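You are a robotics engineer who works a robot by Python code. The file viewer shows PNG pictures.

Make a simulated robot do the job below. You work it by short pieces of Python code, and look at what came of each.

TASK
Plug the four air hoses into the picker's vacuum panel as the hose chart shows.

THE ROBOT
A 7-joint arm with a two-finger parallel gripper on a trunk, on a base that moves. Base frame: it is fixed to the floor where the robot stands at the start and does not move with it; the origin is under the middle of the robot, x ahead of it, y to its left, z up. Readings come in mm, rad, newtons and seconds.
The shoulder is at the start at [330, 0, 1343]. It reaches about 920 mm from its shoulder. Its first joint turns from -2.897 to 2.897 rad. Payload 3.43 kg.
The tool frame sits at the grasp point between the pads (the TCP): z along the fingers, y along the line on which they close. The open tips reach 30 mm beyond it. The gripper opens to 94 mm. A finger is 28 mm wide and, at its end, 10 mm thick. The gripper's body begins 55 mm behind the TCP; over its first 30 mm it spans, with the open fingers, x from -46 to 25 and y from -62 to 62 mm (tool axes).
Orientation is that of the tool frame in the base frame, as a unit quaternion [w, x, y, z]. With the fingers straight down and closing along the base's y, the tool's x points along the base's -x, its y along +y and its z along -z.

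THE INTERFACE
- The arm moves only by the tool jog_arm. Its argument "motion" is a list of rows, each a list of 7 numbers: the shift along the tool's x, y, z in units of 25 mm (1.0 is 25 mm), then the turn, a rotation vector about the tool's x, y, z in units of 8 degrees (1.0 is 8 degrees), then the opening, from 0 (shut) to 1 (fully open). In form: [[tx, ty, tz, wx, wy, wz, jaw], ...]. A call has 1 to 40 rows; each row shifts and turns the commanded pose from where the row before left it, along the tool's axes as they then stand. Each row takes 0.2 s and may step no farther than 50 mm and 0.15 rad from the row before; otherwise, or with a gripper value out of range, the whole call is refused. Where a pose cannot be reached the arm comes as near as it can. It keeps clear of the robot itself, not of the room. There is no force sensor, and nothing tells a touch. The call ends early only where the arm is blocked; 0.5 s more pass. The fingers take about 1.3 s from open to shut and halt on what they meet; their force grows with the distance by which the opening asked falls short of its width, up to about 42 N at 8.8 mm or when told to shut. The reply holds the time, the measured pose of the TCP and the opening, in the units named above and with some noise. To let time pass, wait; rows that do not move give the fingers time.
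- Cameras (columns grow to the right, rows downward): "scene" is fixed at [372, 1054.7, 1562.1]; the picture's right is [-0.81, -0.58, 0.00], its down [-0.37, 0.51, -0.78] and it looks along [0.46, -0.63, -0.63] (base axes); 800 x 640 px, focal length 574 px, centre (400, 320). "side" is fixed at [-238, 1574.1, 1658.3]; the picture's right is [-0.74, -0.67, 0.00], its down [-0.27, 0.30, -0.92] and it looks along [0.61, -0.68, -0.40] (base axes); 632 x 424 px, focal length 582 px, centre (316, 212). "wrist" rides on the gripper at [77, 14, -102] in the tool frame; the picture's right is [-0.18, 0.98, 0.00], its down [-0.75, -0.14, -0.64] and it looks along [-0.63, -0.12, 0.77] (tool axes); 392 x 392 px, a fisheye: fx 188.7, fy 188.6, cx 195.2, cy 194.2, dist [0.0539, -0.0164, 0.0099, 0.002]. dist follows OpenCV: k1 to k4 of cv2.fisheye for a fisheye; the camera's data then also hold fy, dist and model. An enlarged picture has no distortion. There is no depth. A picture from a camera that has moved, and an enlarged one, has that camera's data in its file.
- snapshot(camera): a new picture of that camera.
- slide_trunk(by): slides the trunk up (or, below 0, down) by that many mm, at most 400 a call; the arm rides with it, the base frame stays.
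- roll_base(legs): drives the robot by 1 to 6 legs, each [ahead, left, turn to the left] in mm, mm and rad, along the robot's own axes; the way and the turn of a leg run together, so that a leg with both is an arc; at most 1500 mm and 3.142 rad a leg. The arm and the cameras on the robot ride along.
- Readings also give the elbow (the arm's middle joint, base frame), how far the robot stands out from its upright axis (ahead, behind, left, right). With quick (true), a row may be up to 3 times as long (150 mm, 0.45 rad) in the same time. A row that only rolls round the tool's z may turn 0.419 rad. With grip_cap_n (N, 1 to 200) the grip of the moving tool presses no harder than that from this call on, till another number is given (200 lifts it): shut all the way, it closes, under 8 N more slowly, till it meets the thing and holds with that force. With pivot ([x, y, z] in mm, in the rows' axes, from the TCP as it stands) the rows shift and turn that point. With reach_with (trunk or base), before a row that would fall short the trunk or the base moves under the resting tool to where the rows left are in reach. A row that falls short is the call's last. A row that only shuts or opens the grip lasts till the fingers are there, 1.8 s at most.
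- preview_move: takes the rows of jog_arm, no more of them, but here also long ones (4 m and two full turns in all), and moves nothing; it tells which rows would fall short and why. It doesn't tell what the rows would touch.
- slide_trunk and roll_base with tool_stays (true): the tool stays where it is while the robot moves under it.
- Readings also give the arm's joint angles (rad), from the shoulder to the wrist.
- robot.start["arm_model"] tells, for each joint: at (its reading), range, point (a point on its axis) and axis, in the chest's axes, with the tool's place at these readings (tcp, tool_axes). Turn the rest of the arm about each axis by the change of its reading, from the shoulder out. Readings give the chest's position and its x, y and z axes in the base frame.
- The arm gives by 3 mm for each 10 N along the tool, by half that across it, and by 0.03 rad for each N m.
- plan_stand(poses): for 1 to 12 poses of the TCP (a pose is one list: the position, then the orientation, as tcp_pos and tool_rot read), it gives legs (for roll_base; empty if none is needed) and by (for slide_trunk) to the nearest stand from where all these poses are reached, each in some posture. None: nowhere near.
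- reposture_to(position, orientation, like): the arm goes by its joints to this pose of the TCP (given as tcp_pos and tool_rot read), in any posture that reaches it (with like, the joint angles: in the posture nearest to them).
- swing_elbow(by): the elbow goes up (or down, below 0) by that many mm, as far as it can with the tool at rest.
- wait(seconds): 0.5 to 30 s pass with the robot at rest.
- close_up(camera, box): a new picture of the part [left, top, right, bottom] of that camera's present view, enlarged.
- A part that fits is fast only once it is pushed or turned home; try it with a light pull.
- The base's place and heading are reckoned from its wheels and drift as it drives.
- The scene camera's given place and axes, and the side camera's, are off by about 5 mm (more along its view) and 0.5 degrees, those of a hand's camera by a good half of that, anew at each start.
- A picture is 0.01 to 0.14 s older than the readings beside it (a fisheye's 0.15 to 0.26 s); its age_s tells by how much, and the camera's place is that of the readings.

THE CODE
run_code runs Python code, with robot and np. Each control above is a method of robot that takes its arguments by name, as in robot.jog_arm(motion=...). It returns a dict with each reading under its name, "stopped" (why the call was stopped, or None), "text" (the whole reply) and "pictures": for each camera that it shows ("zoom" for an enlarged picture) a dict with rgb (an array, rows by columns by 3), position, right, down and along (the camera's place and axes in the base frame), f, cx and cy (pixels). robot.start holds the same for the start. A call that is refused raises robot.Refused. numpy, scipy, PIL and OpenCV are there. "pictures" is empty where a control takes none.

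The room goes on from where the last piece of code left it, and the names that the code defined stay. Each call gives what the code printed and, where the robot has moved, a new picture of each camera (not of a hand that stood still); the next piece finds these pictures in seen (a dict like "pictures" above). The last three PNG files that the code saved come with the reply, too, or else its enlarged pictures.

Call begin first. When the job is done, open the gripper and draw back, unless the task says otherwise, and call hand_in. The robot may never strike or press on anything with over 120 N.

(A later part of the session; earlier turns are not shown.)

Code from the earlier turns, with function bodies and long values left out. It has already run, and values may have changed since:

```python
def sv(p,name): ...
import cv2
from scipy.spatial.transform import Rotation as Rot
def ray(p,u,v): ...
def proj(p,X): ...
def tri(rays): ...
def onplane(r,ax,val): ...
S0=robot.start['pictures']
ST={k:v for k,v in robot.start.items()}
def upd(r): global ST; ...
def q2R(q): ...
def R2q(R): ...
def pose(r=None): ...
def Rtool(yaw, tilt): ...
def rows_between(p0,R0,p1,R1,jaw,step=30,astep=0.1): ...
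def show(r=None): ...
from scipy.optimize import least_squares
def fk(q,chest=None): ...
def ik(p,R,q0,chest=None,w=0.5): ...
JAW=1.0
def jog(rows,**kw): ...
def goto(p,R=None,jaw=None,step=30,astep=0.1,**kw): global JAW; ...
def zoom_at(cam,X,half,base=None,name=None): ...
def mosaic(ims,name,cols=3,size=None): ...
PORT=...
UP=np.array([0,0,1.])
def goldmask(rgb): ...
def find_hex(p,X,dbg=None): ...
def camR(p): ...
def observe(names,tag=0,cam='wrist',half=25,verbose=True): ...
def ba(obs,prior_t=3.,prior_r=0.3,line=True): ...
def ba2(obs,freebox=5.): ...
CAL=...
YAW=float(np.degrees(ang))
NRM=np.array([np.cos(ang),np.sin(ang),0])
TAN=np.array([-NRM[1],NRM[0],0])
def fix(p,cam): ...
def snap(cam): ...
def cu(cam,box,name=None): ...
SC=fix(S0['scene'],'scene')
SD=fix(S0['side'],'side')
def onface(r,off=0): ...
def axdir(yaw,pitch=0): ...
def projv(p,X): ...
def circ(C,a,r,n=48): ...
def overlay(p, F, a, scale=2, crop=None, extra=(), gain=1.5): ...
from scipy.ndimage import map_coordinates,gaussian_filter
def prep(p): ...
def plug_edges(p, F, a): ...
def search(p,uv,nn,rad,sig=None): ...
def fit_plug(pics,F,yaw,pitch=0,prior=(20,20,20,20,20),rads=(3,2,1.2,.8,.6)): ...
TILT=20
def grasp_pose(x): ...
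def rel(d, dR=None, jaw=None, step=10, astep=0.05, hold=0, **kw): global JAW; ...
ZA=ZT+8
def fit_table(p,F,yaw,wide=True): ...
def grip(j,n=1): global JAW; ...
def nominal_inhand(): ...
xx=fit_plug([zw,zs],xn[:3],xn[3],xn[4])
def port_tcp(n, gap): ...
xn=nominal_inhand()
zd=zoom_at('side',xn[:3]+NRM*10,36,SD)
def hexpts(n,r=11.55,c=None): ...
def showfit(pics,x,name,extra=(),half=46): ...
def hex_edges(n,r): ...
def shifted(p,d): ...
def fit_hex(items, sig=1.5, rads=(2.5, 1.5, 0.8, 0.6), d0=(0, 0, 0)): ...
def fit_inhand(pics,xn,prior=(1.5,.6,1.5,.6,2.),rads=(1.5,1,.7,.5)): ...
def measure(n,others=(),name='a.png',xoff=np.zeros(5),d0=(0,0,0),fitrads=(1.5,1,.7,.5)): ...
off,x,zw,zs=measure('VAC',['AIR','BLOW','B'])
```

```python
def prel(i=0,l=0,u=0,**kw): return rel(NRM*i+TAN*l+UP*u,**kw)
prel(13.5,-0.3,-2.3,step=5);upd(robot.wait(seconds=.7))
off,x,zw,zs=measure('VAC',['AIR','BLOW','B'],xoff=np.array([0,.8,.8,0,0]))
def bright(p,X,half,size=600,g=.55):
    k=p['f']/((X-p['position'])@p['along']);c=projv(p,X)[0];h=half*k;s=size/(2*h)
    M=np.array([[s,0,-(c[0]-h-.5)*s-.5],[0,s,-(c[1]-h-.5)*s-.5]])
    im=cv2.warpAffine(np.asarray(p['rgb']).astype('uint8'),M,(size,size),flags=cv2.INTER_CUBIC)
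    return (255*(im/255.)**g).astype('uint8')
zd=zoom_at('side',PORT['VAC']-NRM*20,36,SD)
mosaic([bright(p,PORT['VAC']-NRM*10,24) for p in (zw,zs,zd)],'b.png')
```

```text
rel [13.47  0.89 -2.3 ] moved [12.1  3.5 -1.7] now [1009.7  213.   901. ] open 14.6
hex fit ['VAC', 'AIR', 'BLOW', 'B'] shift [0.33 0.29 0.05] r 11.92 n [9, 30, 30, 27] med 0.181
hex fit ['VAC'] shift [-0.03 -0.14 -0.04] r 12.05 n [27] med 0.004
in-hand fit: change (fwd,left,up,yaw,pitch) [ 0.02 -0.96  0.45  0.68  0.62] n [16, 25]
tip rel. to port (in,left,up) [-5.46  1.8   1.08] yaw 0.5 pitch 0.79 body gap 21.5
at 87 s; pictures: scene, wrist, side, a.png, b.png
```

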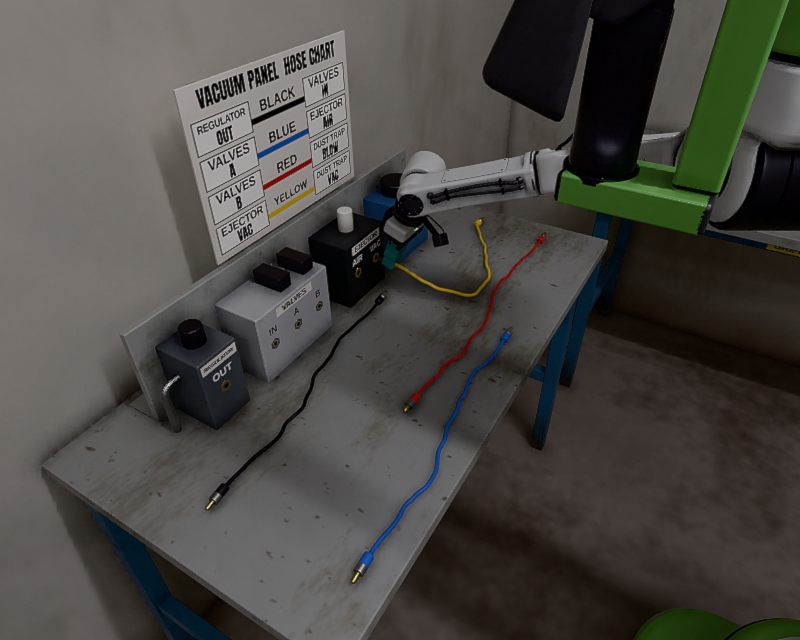

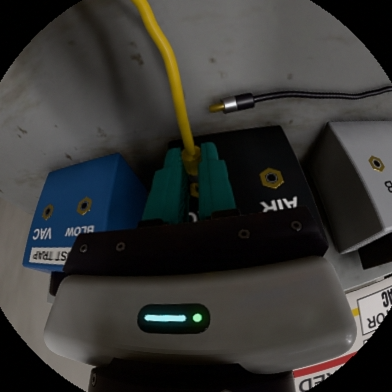

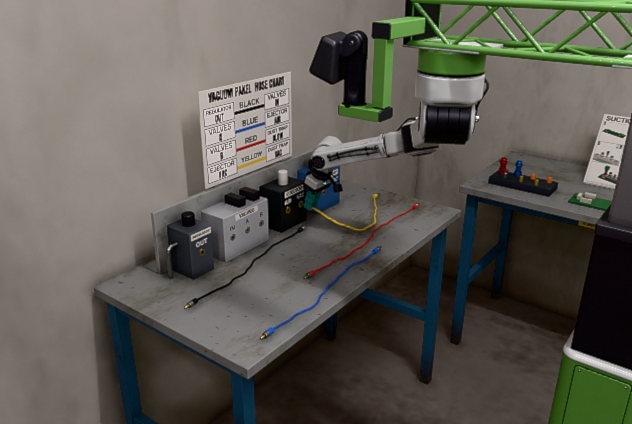

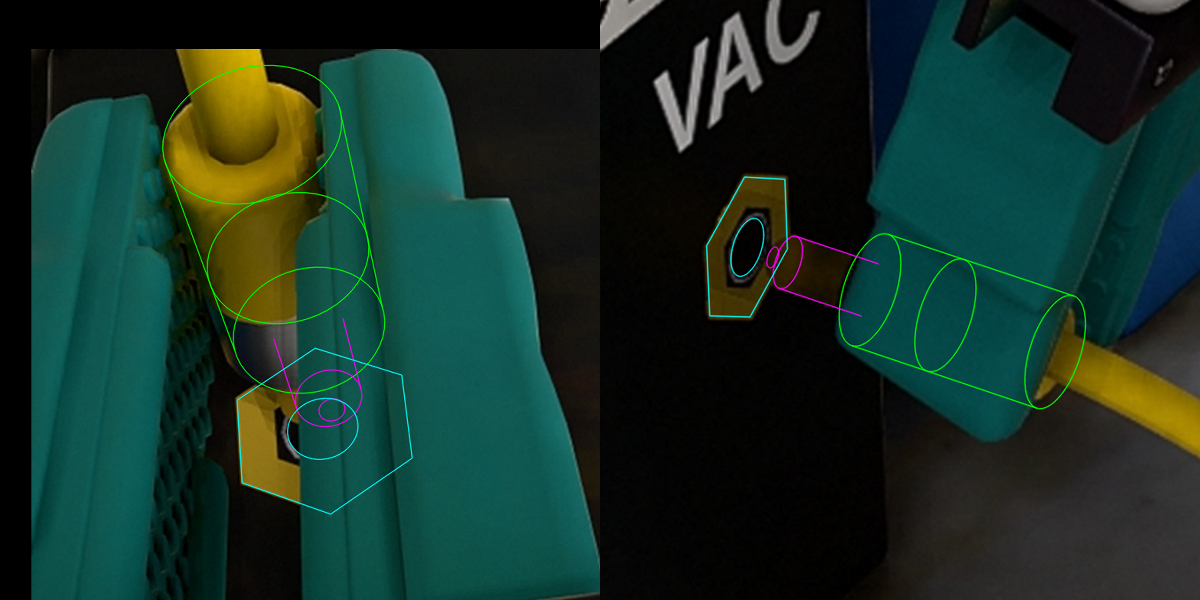

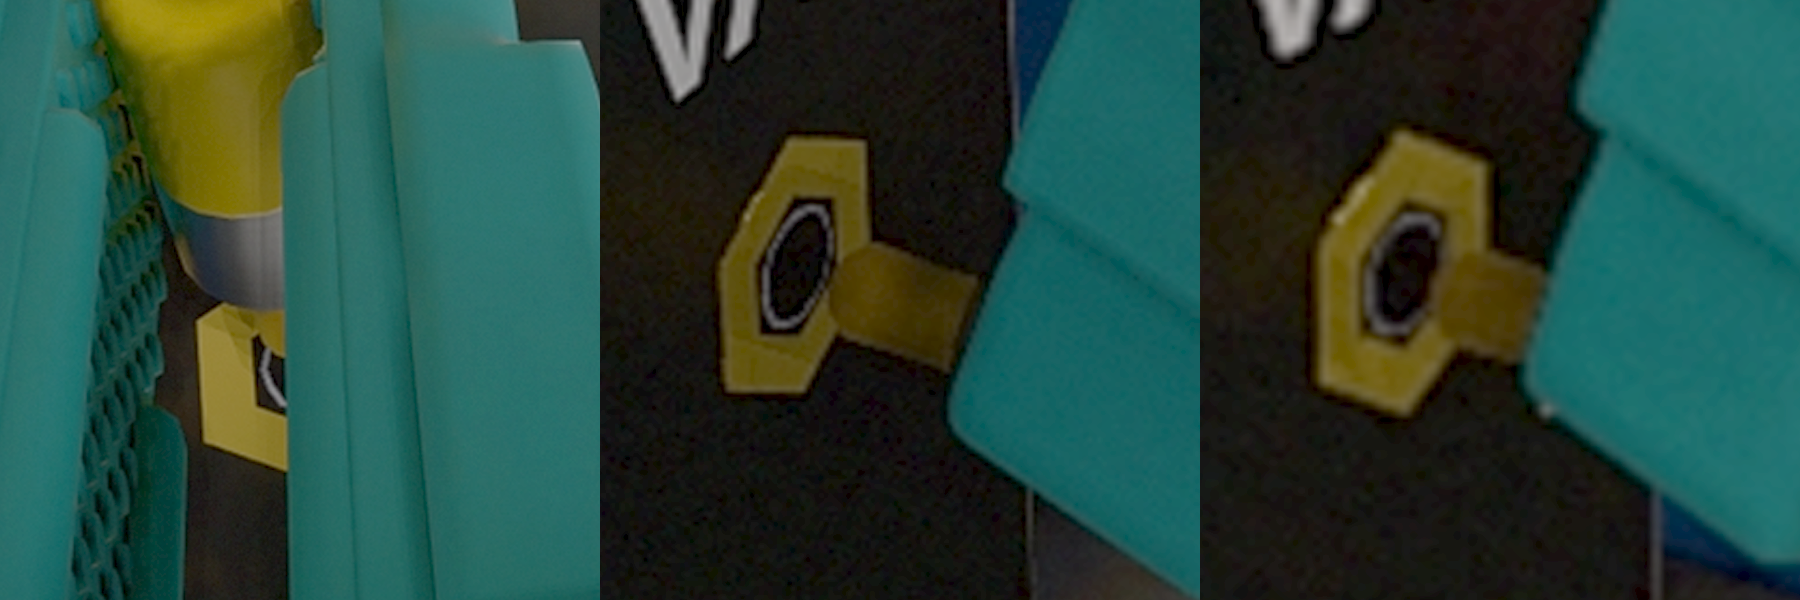

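```python
print(ST['tcp_pos'],ST['tool_rot'],ST['clock'])
for i in range(3):
    r=upd(robot.wait(seconds=.5));p,R=pose();b=robot.snapshot(camera='wrist')['pictures']['wrist']
    z=robot.close_up(camera='wrist',box=[160,140,226,206])['pictures']['zoom']
    print(p,r['tool_rot'],r['chest position'],R.T@(b['position']-p),R.T@(z['position']-p),np.degrees(Rot.from_matrix(R.T@camR(b)).as_rotvec()),z['f'],z['cx'],z['cy'])
p,R=pose(robot.start);b=S0['wrist'];print(R.T@(b['position']-p),np.degrees(Rot.from_matrix(R.T@camR(b)).as_rotvec()))
print(zw['position'],zw['f'],zw['cx'],zw['cy'],nominal_inhand(),x)
off,x,zw,zs=measure('VAC',['AIR','BLOW','B'],xoff=np.array([0,.8,.8,0,0]))
```

```text
[1009.3, 212.5, 901.1] [0.175, -0.042, 0.984, 0.007] 86.8
[1009.3  212.5  901.1] [0.175, -0.042, 0.984, 0.007] [388.4, 457.0, 1341.6] [  77.06   12.72 -101.71] [  77.06   12.72 -101.71] [-28.91 -34.91  96.07] 1084.2 208.9 322.3
[1009.3  212.5  901.1] [0.175, -0.042, 0.984, 0.007] [388.4, 457.0, 1341.6] [  77.06   12.72 -101.71] [  77.06   12.72 -101.71] [-28.9  -34.91  96.07] 1084.2 208.9 322.3
[1009.3  212.5  901.1] [0.175, -0.042, 0.984, 0.007] [388.4, 457.0, 1341.6] [  77.06   12.72 -101.71] [  77.06   12.72 -101.71] [-28.9  -34.91  96.07] 1084.2 208.9 322.3
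[  77.8    13.3  -102.13] [-29.05 -34.78  96.17]
[905.18 217.29 970.5 ] 994.3 157.8 279.6 [1035.78  214.74  875.18    4.88    0.17] [1036.14  214.86  876.48    5.56    0.79]
hex fit ['VAC', 'AIR', 'BLOW', 'B'] shift [0.33 0.29 0.04] r 11.92 n [9, 30, 30, 27] med 0.181
hex fit ['VAC'] shift [-0.04 -0.15 -0.04] r 12.03 n [27] med 0.044
in-hand fit: change (fwd,left,up,yaw,pitch) [-0.11 -0.78  0.6   1.02  0.75] n [19, 25]
tip rel. to port (in,left,up) [-5.6   2.06  1.24] yaw 0.84 pitch 0.92 body gap 21.6
at 88 s; pictures: scene, wrist, side, a.png
```

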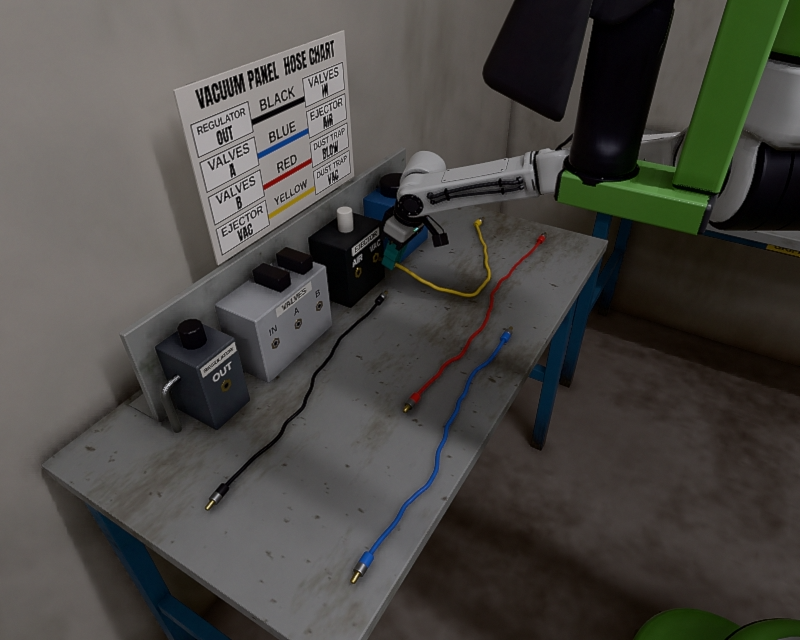

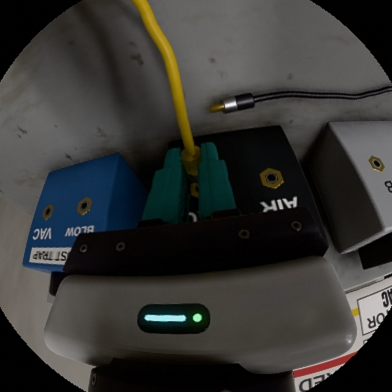

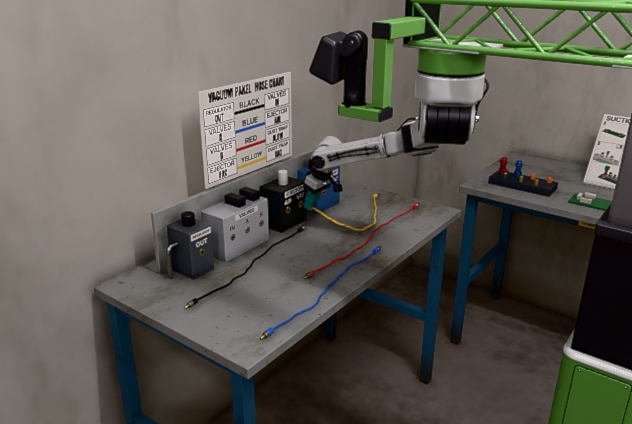

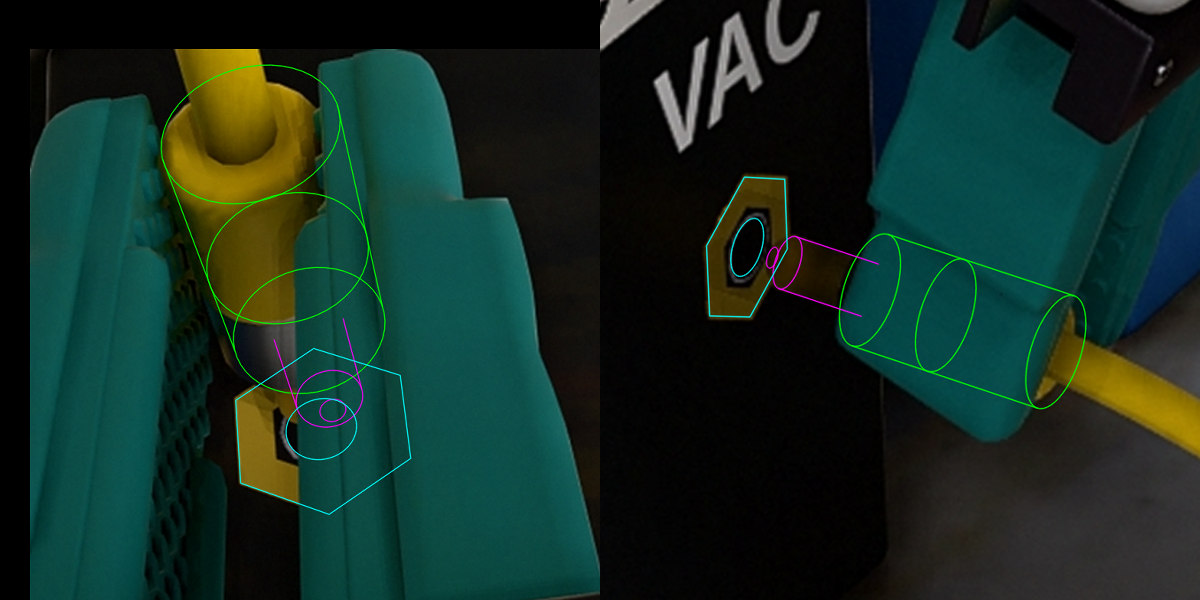

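```python
R_tc0=Rot.from_rotvec(np.radians([-28.97,-34.85,96.12])).as_matrix()
R_tc=R_tc0@Rot.from_rotvec(CAL['wrist'][1]).as_matrix();t_tc=np.array([77.2,13.7,-102.])+R_tc0@CAL['wrist'][0]
def campose(b):
    R=camR(b)@R_tc.T;return b['position']-R@t_tc,R
def nominal_inhand(b):
    p,R=campose(b);t=np.radians(TILT)
    a_t=np.array([-np.cos(t),0,np.sin(t)]);u_t=np.array([-np.sin(t),0,-np.cos(t)])
    F=p+R@(26.5*a_t-26*u_t);a=R@a_t
    return np.r_[F,np.degrees(np.arctan2(a[1],a[0])),np.degrees(np.arcsin(a[2]))]
def measure(n,others=(),name='a.png',xoff=np.zeros(5),d0=(0,0,0),fitrads=(1.5,1,.7,.5),hexsig=1.5):
    b=snap('wrist');xn=nominal_inhand(b)
    a=axdir(xn[3]);B=np.array([a,np.cross(UP,a),UP]);x00=xn.copy();xn[:3]+=B.T@xoff[:3];xn[3:]+=xoff[3:]
    zw=zoom_at('wrist',xn[:3]+a*5,36,b);items=[(zw,n)]+[(zoom_at('wrist',PORT[o],25,b),o) for o in others]
    zs=zoom_at('scene',PORT[n]-NRM*20,54,SC)
    dw=fit_hex(items,d0=d0,sig=hexsig);ds=fit_hex([(zs,n)],sig=.7)
    zw=shifted(zw,dw);zs=shifted(zs,ds);xn[:3]+=dw
    x=fit_inhand([zw,zs],xn,rads=fitrads) if fitrads else xn
    global XOFF
    XOFF=np.r_[B@(x[:3]-x00[:3]-dw),x[3:]-x00[3:]]
    tip=x[:3]+axdir(*x[3:])*13-PORT[n]
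    off=np.array([tip@NRM+3,tip@TAN,tip[2]])
    print('in-hand offset',XOFF,'| tip rel. to port (in,left,up)',off,'yaw',round(x[3]-YAW,2),'pitch',round(x[4],2),'body gap',round(-(x[:3]-PORT[n])@NRM,1))
    showfit([zw,zs],x,name,[hexpts(n),circ(PORT[n],NRM,4.2)],half=42)
    return off,x,zw,zs
off,x,zw,zs=measure('VAC',['AIR','BLOW','B'],fitrads=(2,1.5,1,.7,.5))
```

```text
hex fit ['VAC', 'AIR', 'BLOW', 'B'] shift [0.33 0.28 0.04] r 11.92 n [9, 30, 30, 27] med 0.184
hex fit ['VAC'] shift [-0.03 -0.13 -0.04] r 12.05 n [27] med 0.004
in-hand fit: change (fwd,left,up,yaw,pitch) [ 1.3  -0.98 -0.18 -0.43  0.38] n [17, 25]
in-hand offset [ 1.3  -0.98 -0.18 -0.43  0.38] | tip rel. to port (in,left,up) [-3.97 -0.44 -0.64] yaw -0.62 pitch 0.54 body gap 20.0
at 88 s; pictures: a.png
```

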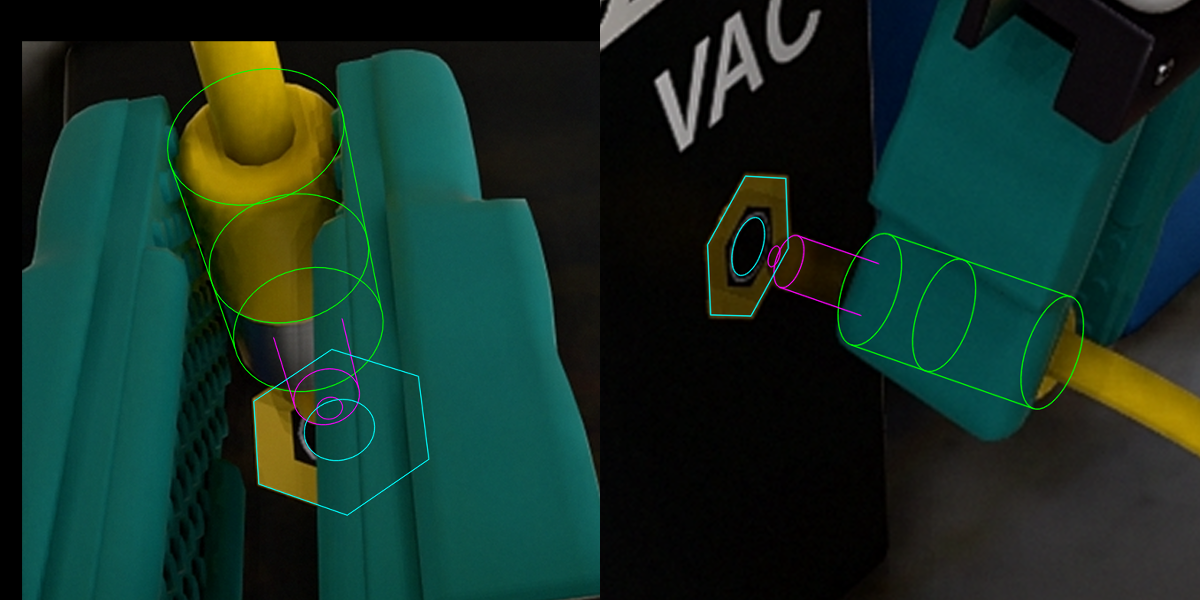

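```python
XO=XOFF.copy()
prel(0,.2,.2,hold=1);prel(11,step=2);upd(robot.wait(seconds=.7))
off,x,zw,zs=measure('VAC',['AIR','BLOW','B'],xoff=XO,fitrads=None)
zd=zoom_at('side',PORT['VAC']-NRM*20,36,SD)
mosaic([bright(p,PORT['VAC']-NRM*10,30) for p in (zw,zs,zd)],'b.png')
```

```text
rel [-0.02  0.2   0.2 ] moved [0. 0. 0.] now [1009.3  212.5  901.1] open 14.6
rel [10.96  0.97  0.  ] moved [ 9.9  0.2 -0.7] now [1019.2  212.7  900.4] open 14.6
hex fit ['VAC', 'AIR', 'BLOW', 'B'] shift [0.86 0.86 0.38] r 11.97 n [8, 30, 30, 30] med 0.078
hex fit ['VAC'] shift [-0.05 -0.15 -0.04] r 12.02 n [24] med 0.068
in-hand offset [ 1.3  -0.98 -0.18 -0.43  0.38] | tip rel. to port (in,left,up) [ 6.08 -0.23 -0.05] yaw -0.35 pitch 0.34 body gap 9.9
at 91 s; pictures: scene, wrist, side, a.png, b.png
```

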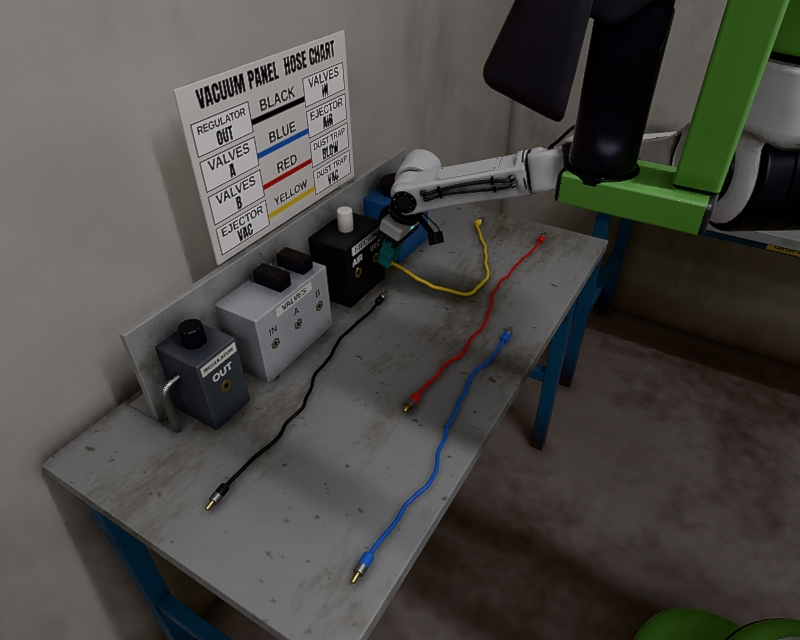

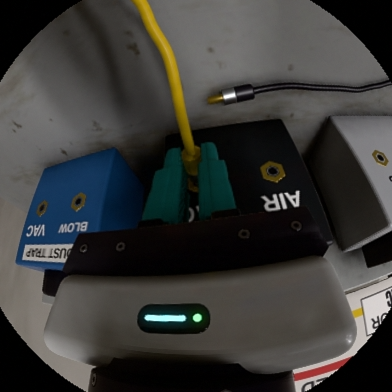

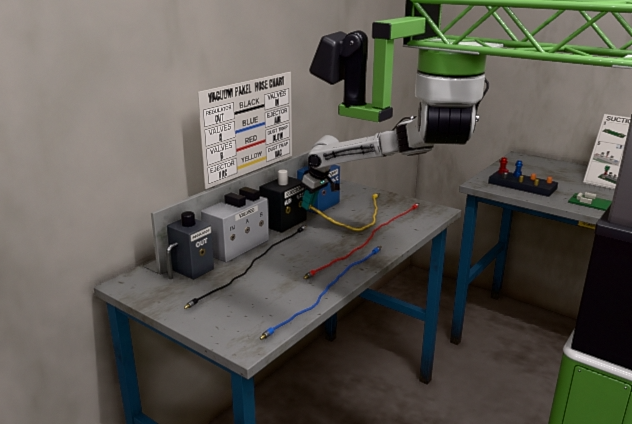

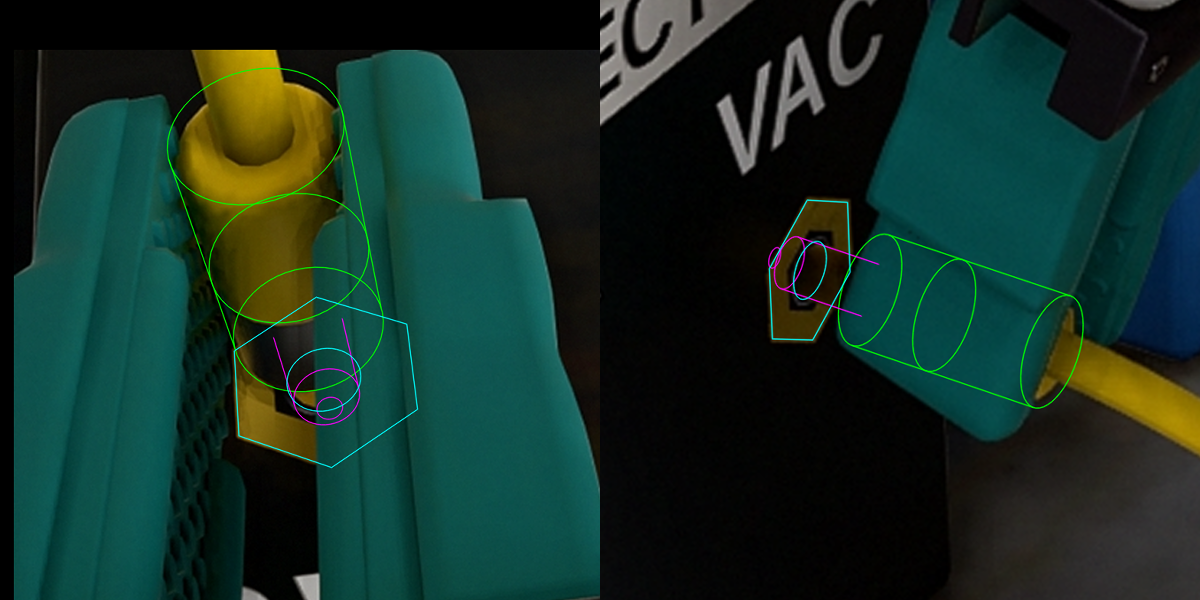

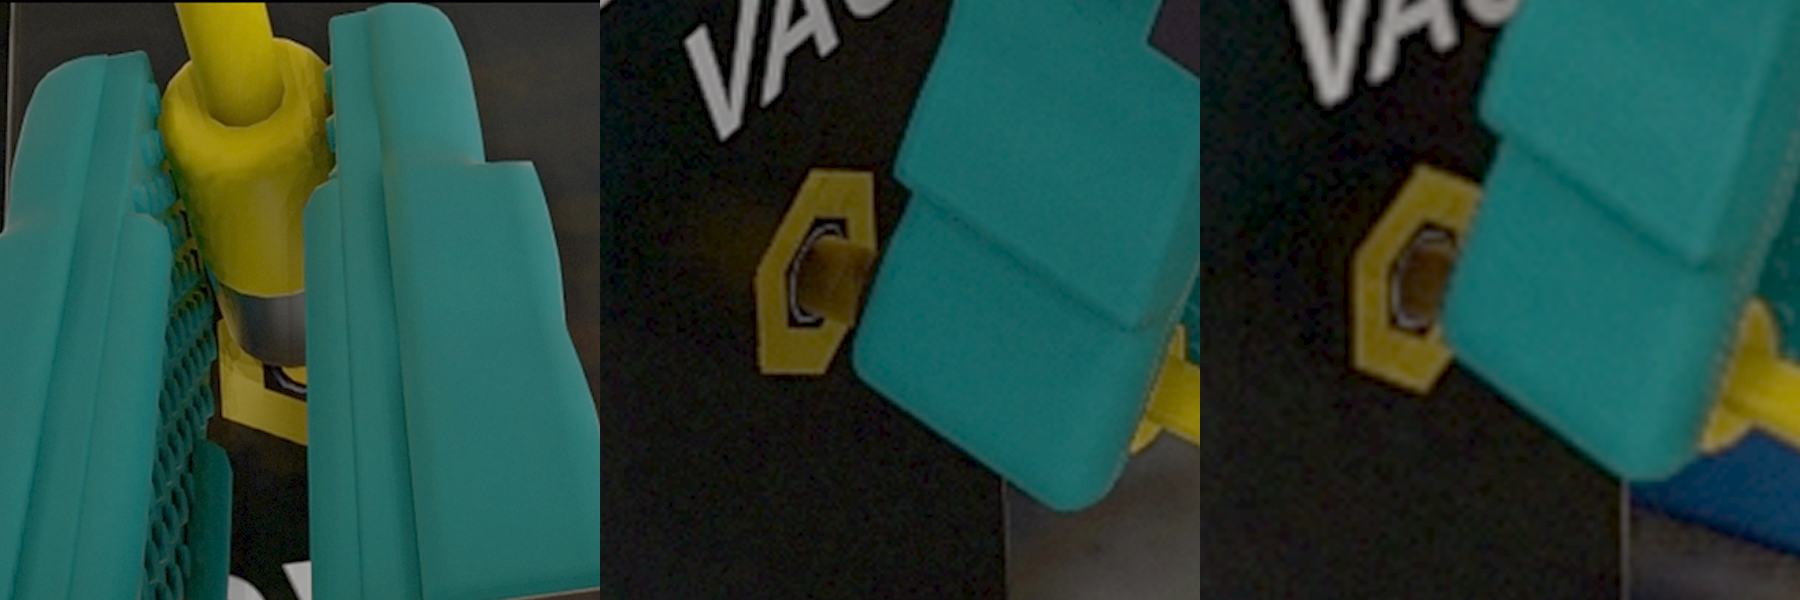

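```python
def gap_now(n,others,xo,d0=(0,0,0)):
    b=snap('wrist');xn=nominal_inhand(b);a=axdir(xn[3]);B=np.array([a,np.cross(UP,a),UP]);xn[:3]+=B.T@xo[:3];xn[3:]+=xo[3:]
    items=[(zoom_at('wrist',PORT[o],25,b),o) for o in others];dw=fit_hex(items,d0=d0);F=xn[:3]+dw-PORT[n]
    g=np.array([-F@NRM,F@TAN,F[2]]);print('   body gap, left, up',g,'yaw',round(xn[3]-YAW,2),'pitch',round(xn[4],2));return g
for d in (6,3,2,2):
    prel(d,step=1.5);upd(robot.wait(seconds=.6));g=gap_now('VAC',['AIR','BLOW','B'],XO)
off,x,zw,zs=measure('VAC',['AIR','BLOW','B'],xoff=XO,fitrads=None)
zd=zoom_at('side',PORT['VAC']-NRM*20,36,SD)
mosaic([bright(p,PORT['VAC']-NRM*10,30) for p in (zw,zs,zd)],'b.png')
```

```text
rel [5.98 0.53 0.  ] moved [5.9 0.5 0.8] now [1025.1  213.2  901.2] open 14.6
hex fit ['AIR', 'BLOW', 'B'] shift [-0.58  0.58  1.06] r 12.03 n [30, 25, 30] med 0.058
   body gap, left, up [ 5.81 -0.11  0.17] yaw -0.38 pitch 0.17
rel [2.99 0.26 0.  ] moved [ 0.1 -0.8  0. ] now [1025.2  212.5  901.3] open 14.6
hex fit ['AIR', 'BLOW', 'B'] shift [-0.9   1.35  0.52] r 11.96 n [30, 30, 30] med 0.09
   body gap, left, up [ 4.45  0.1  -0.01] yaw -0.47 pitch -0.15
rel [1.99 0.18 0.  ] moved [ 3.9  0.5 -0.5] now [1029.1  213.   900.8] open 14.6
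hex fit ['AIR', 'BLOW', 'B'] shift [-0.15  0.96  0.13] r 11.99 n [30, 30, 30] med 0.099
   body gap, left, up [ 1.43 -0.04  0.07] yaw -0.41 pitch 0.0
rel [1.99 0.18 0.  ] moved [ 1.  -0.1  0.8] now [1030.1  212.9  901.5] open 14.6
hex fit ['AIR', 'BLOW', 'B'] shift [-0.29  0.51  0.55] r 11.98 n [30, 30, 30] med 0.116
   body gap, left, up [ 0.17 -0.   -0.13] yaw -0.38 pitch -0.16
hex fit ['VAC', 'AIR', 'BLOW', 'B'] shift [-0.28  0.5   0.57] r 11.96 n [5, 30, 30, 30] med 0.121
hex fit ['VAC'] shift [-0.19 -0.41  0.22] r 11.61 n [12] med 0.016
in-hand offset [ 1.3  -0.98 -0.18 -0.43  0.38] | tip rel. to port (in,left,up) [15.84 -0.1  -0.15] yaw -0.38 pitch -0.16 body gap 0.2
at 96 s; pictures: scene, wrist, side, a.png, b.png
```

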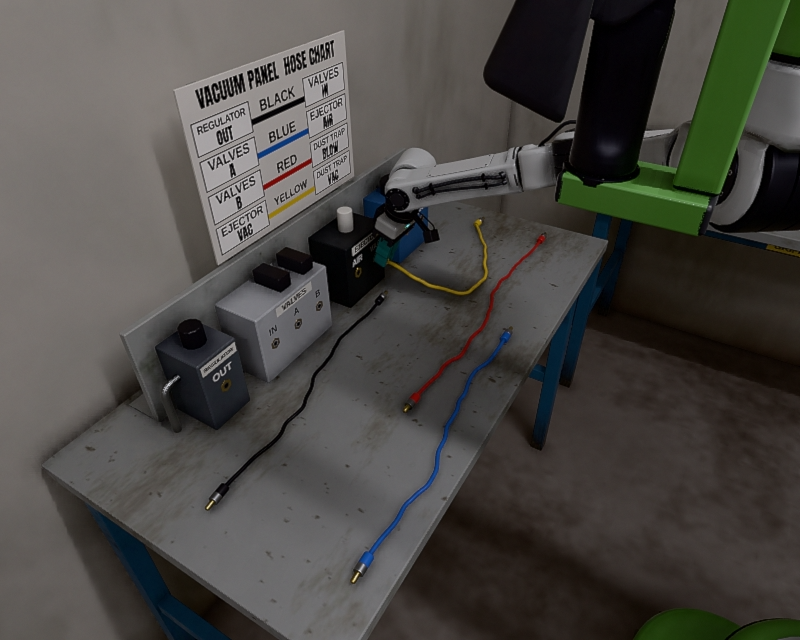

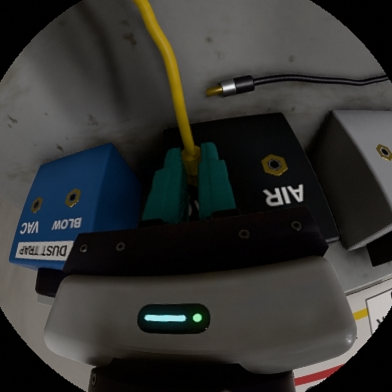

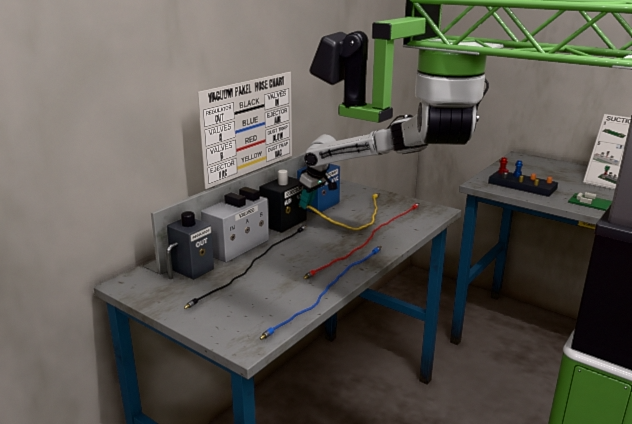

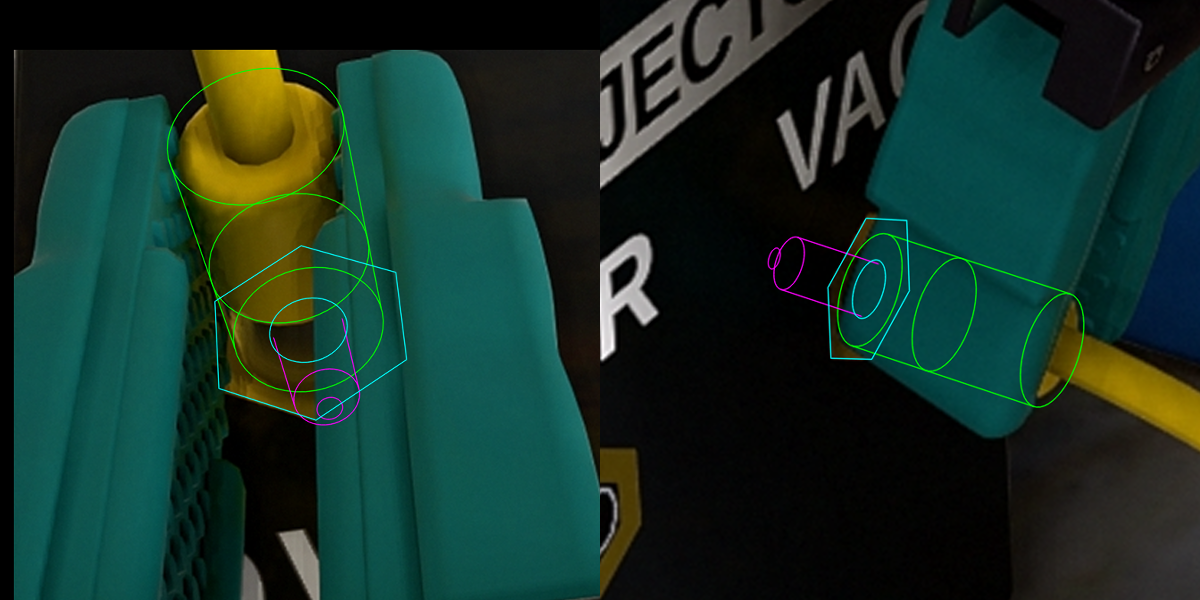

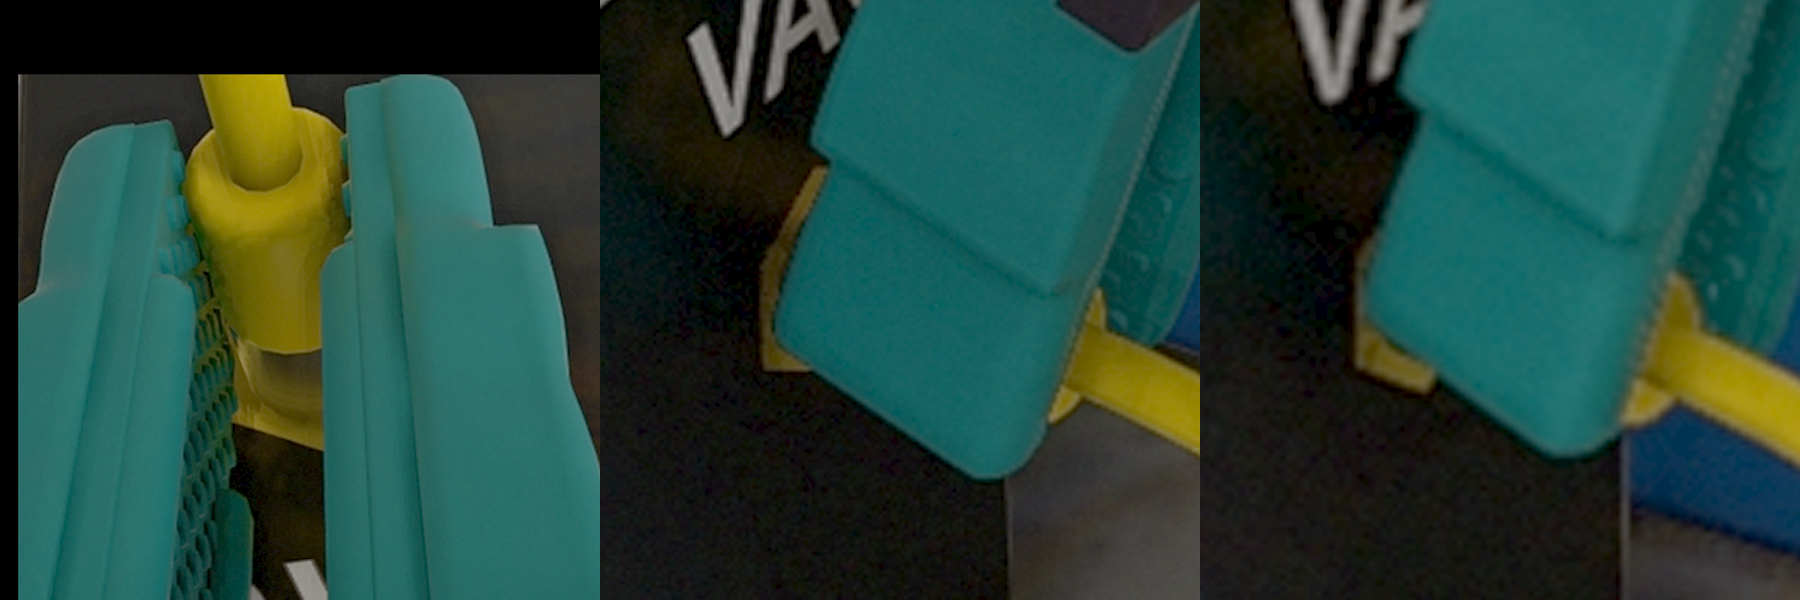

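```python
oth=['AIR','BLOW','B']
prel(1.5,step=1.5);upd(robot.wait(seconds=.6));g=gap_now('VAC',oth,XO)
prel(-5.5,step=1.5);upd(robot.wait(seconds=.6));g=gap_now('VAC',oth,XO)
prel(-1.5,step=1);upd(robot.wait(seconds=.6));g=gap_now('VAC',oth,XO)
```

```text
rel [1.49 0.13 0.  ] moved [0.1 0.  0. ] now [1030.2  212.9  901.5] open 14.6
hex fit ['AIR', 'BLOW', 'B'] shift [-0.1   0.95 -0.44] r 11.97 n [30, 30, 30] med 0.106
   body gap, left, up [0.19 0.17 0.01] yaw -0.41 pitch -0.25
rel [-5.48 -0.48  0.  ] moved [-0.3  0.2 -0.2] now [1029.9  213.1  901.3] open 14.6
hex fit ['AIR', 'BLOW', 'B'] shift [ 0.43 -0.16  0.8 ] r 11.99 n [30, 30, 30] med 0.089
   body gap, left, up [ 0.13 -0.07  0.  ] yaw -0.43 pitch 0.37
rel [-1.49 -0.13  0.  ] moved [0. 0. 0.] now [1029.9  213.1  901.2] open 14.6
hex fit ['AIR', 'BLOW', 'B'] shift [-0.48  0.54  0.06] r 12.0 n [30, 30, 30] med 0.077
   body gap, left, up [ 0.21 -0.07 -0.08] yaw -0.43 pitch 0.4
at 100 s; pictures: scene, wrist, side, 356_zoom.png, 357_zoom.png, 358_zoom.png
```

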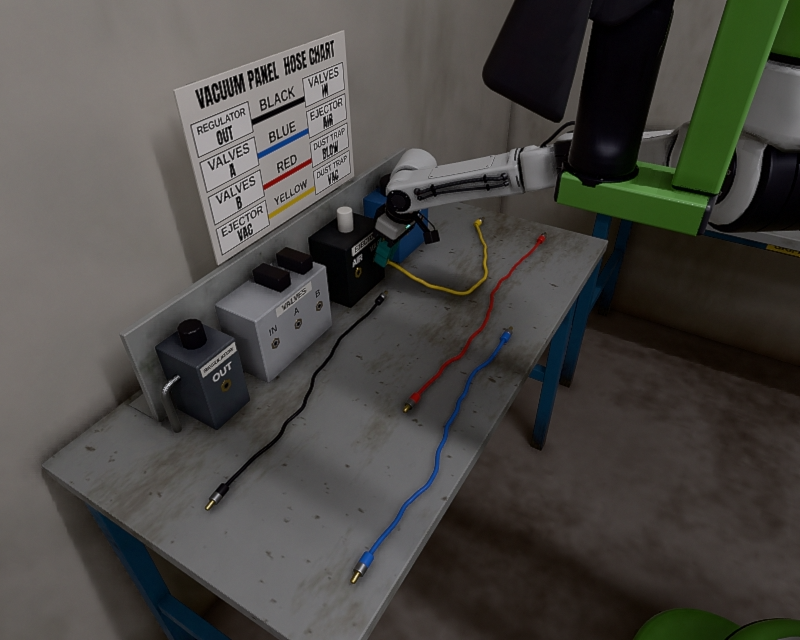

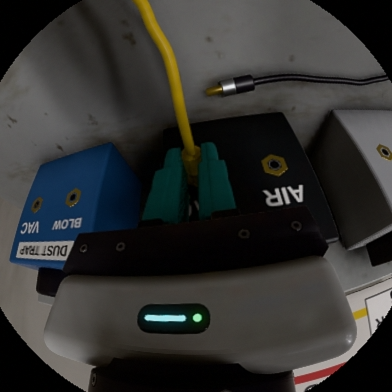

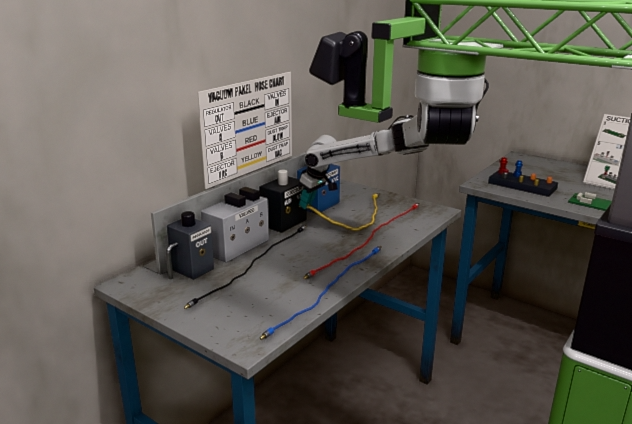

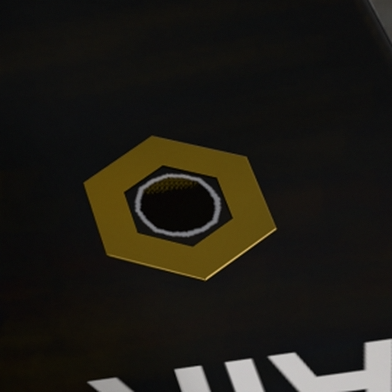

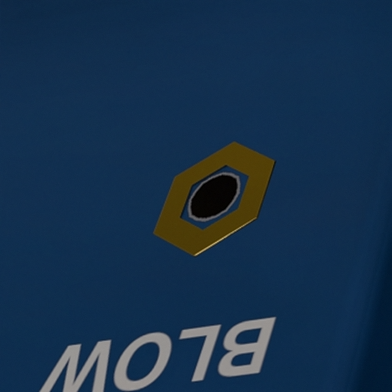

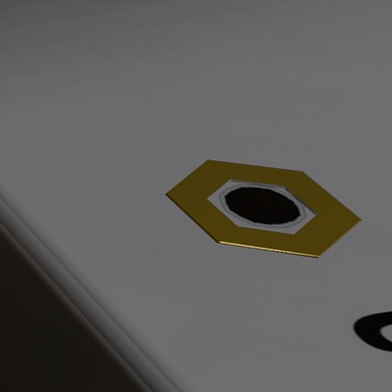

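```python
def release(n):
    grip(0.36)
    rel(-NRM*18+UP*42,step=8);rel(-NRM*45+UP*25,step=15);upd(robot.wait(seconds=.6))
    zw=zoom_at('wrist',PORT[n]-NRM*15,30);zs=zoom_at('scene',PORT[n]-NRM*20,54,SC);zd=zoom_at('side',PORT[n]-NRM*20,36,SD)
    showfit([zw,zs,zd],np.r_[PORT[n],YAW,0],'a.png')
    mosaic([bright(p,PORT[n]-NRM*12,32) for p in (zw,zs,zd)],'b.png')
prel(1.3,step=1.3)
release('VAC')
```

```text
rel [1.29 0.11 0.  ] moved [0. 0. 0.] now [1029.8  213.1  901.2] open 14.6
opening 33.6 [1029.8, 212.7, 901.0]
rel [-17.93  -1.59  42.  ] moved [-17.9  -1.5  42.2] now [1011.9  211.2  943.2] open 33.6
rel [-44.82  -3.97  25.  ] moved [-44.2  -4.9  25.2] now [967.7 206.3 968.4] open 33.6
at 106 s; pictures: scene, wrist, side, a.png, b.png
```

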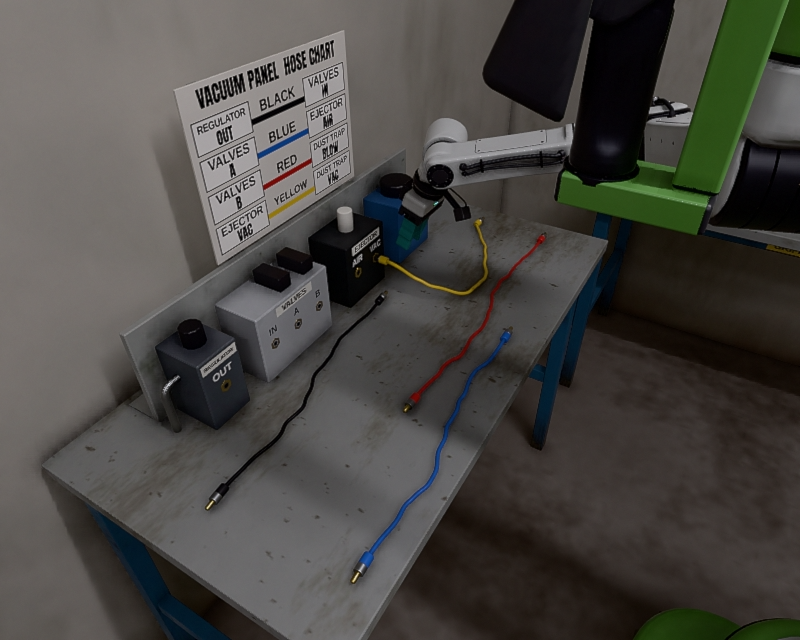

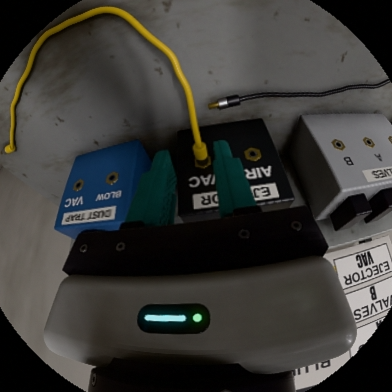

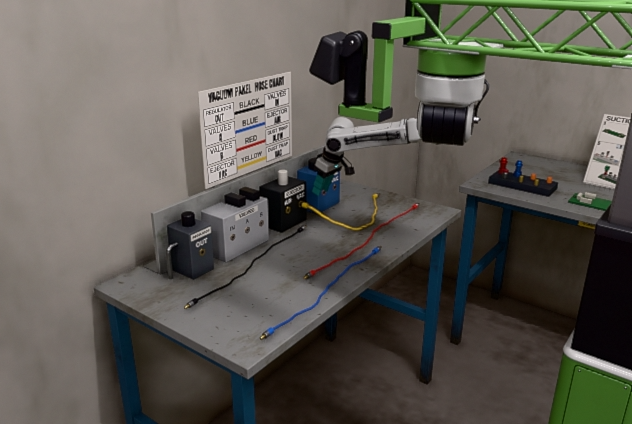

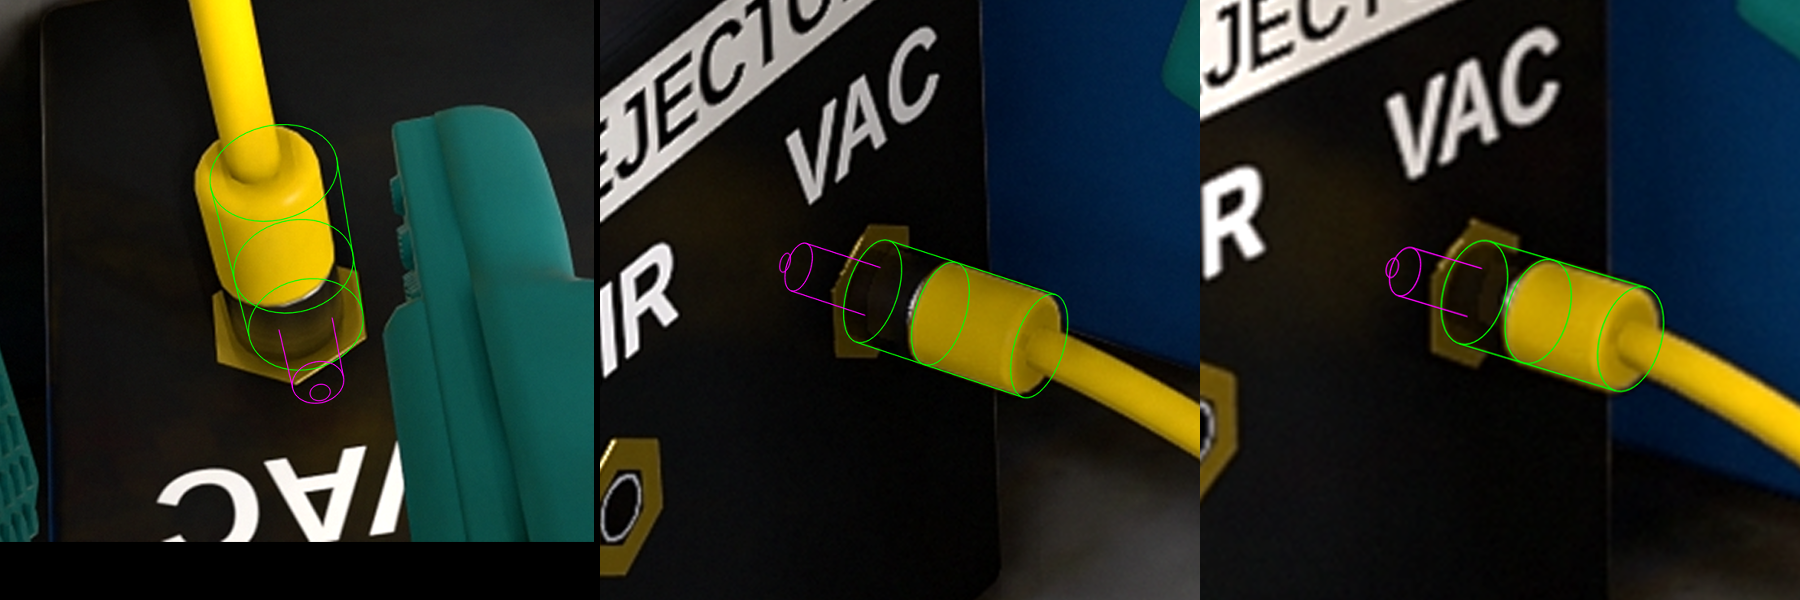

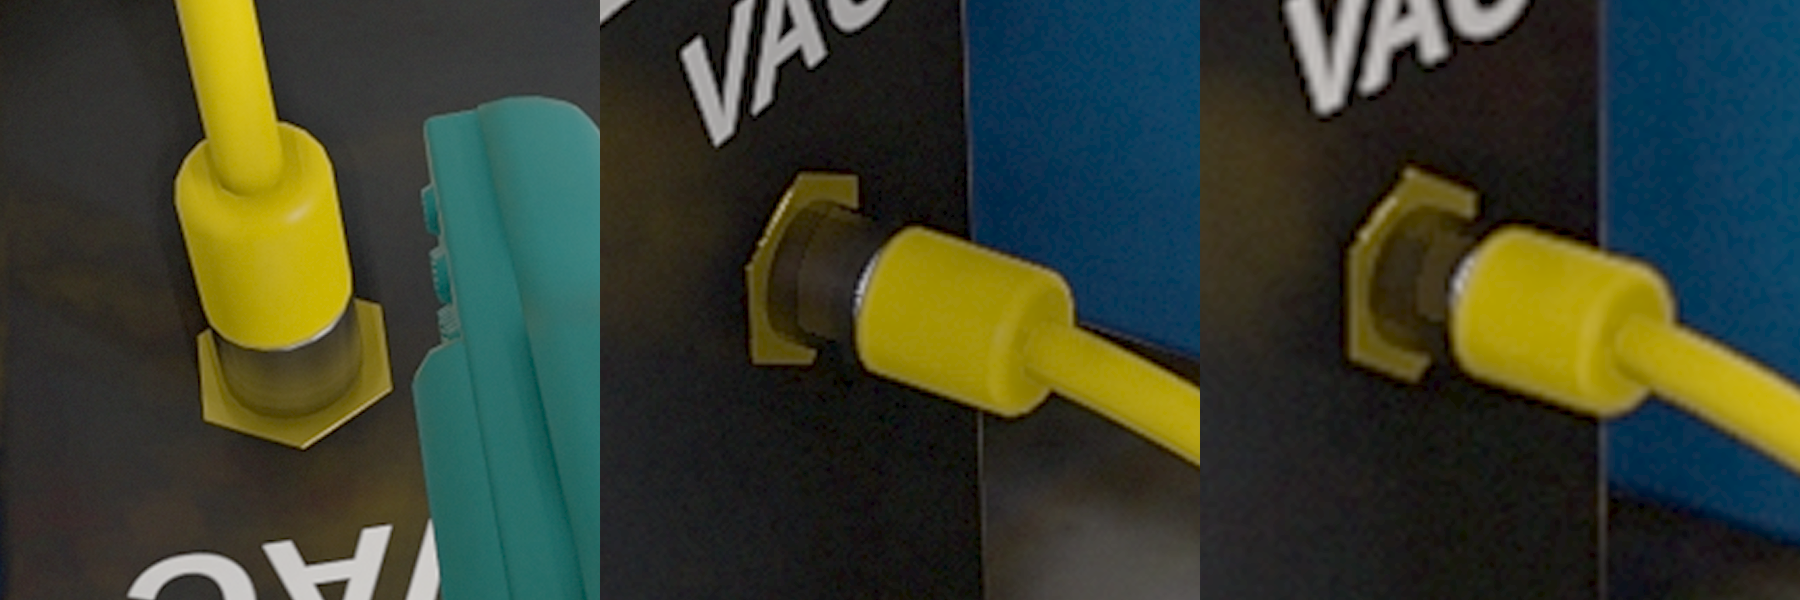

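```python
def hover(F,yaw,h=24,jaw=.37,name='a.png',d0=np.zeros(3)):
    global XW,BW
    pg,Rg=grasp_pose(np.r_[F,yaw]);goto(pg+[0,0,h],Rg,jaw=jaw,step=15,astep=.08);upd(robot.wait(seconds=.8))
    return refit(F,yaw,name)
def refit(F,yaw,name='a.png'):
    global XW,BW,zw
    F=np.array(F,float);BW=snap('wrist');zw=zoom_at('wrist',F-axdir(yaw)*5,45,BW)
    XW=fit_table(zw,F,yaw);showfit([zw],XW,name,half=40);return XW
def descend():
    a=axdir(XW[3]);pg,Rg=grasp_pose(XW);pg+=0.8*np.cross(UP,a)+0.5*a
    pc,Rc=campose(BW);p,R=pose();pc[2]=(pc[2]+p[2])/2
    dyaw=XW[3]-np.degrees(np.arctan2(-Rc[1,0],-Rc[0,0]));dyaw=(dyaw+180)%360-180
    d=pg-pc;print('descend',d,'dyaw',round(dyaw,2))
    rel([d[0],d[1],0],Rot.from_euler('z',dyaw,degrees=True).as_matrix(),step=6);rel([0,0,d[2]],step=6);upd(robot.wait(seconds=.5))
goto([900,420,970],Rtool(40,TILT),step=30)
goto([895,760,930],Rtool(101,TILT),step=30)
hover([905,810.8,ZA],101)
```

```text
goto [900. 420. 970.] err [-0.7  1.9  1.7] rot err deg [-0.13 -0.16  0.11] open 33.6
goto [895. 760. 930.] err [1.4 0.4 0.8] rot err deg [ 0.24 -0.2   0.09] open 33.6
goto [910.06 784.79 859.  ] err [ 0.04 -0.59 -1.5 ] rot err deg [ 0.21 -0.03  0.03] open 34.8
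plug fit [904.63 811.99 805.7  101.33   0.02] n [63] med res mm 0.014
at 113 s; pictures: scene, wrist, side, a.png
```

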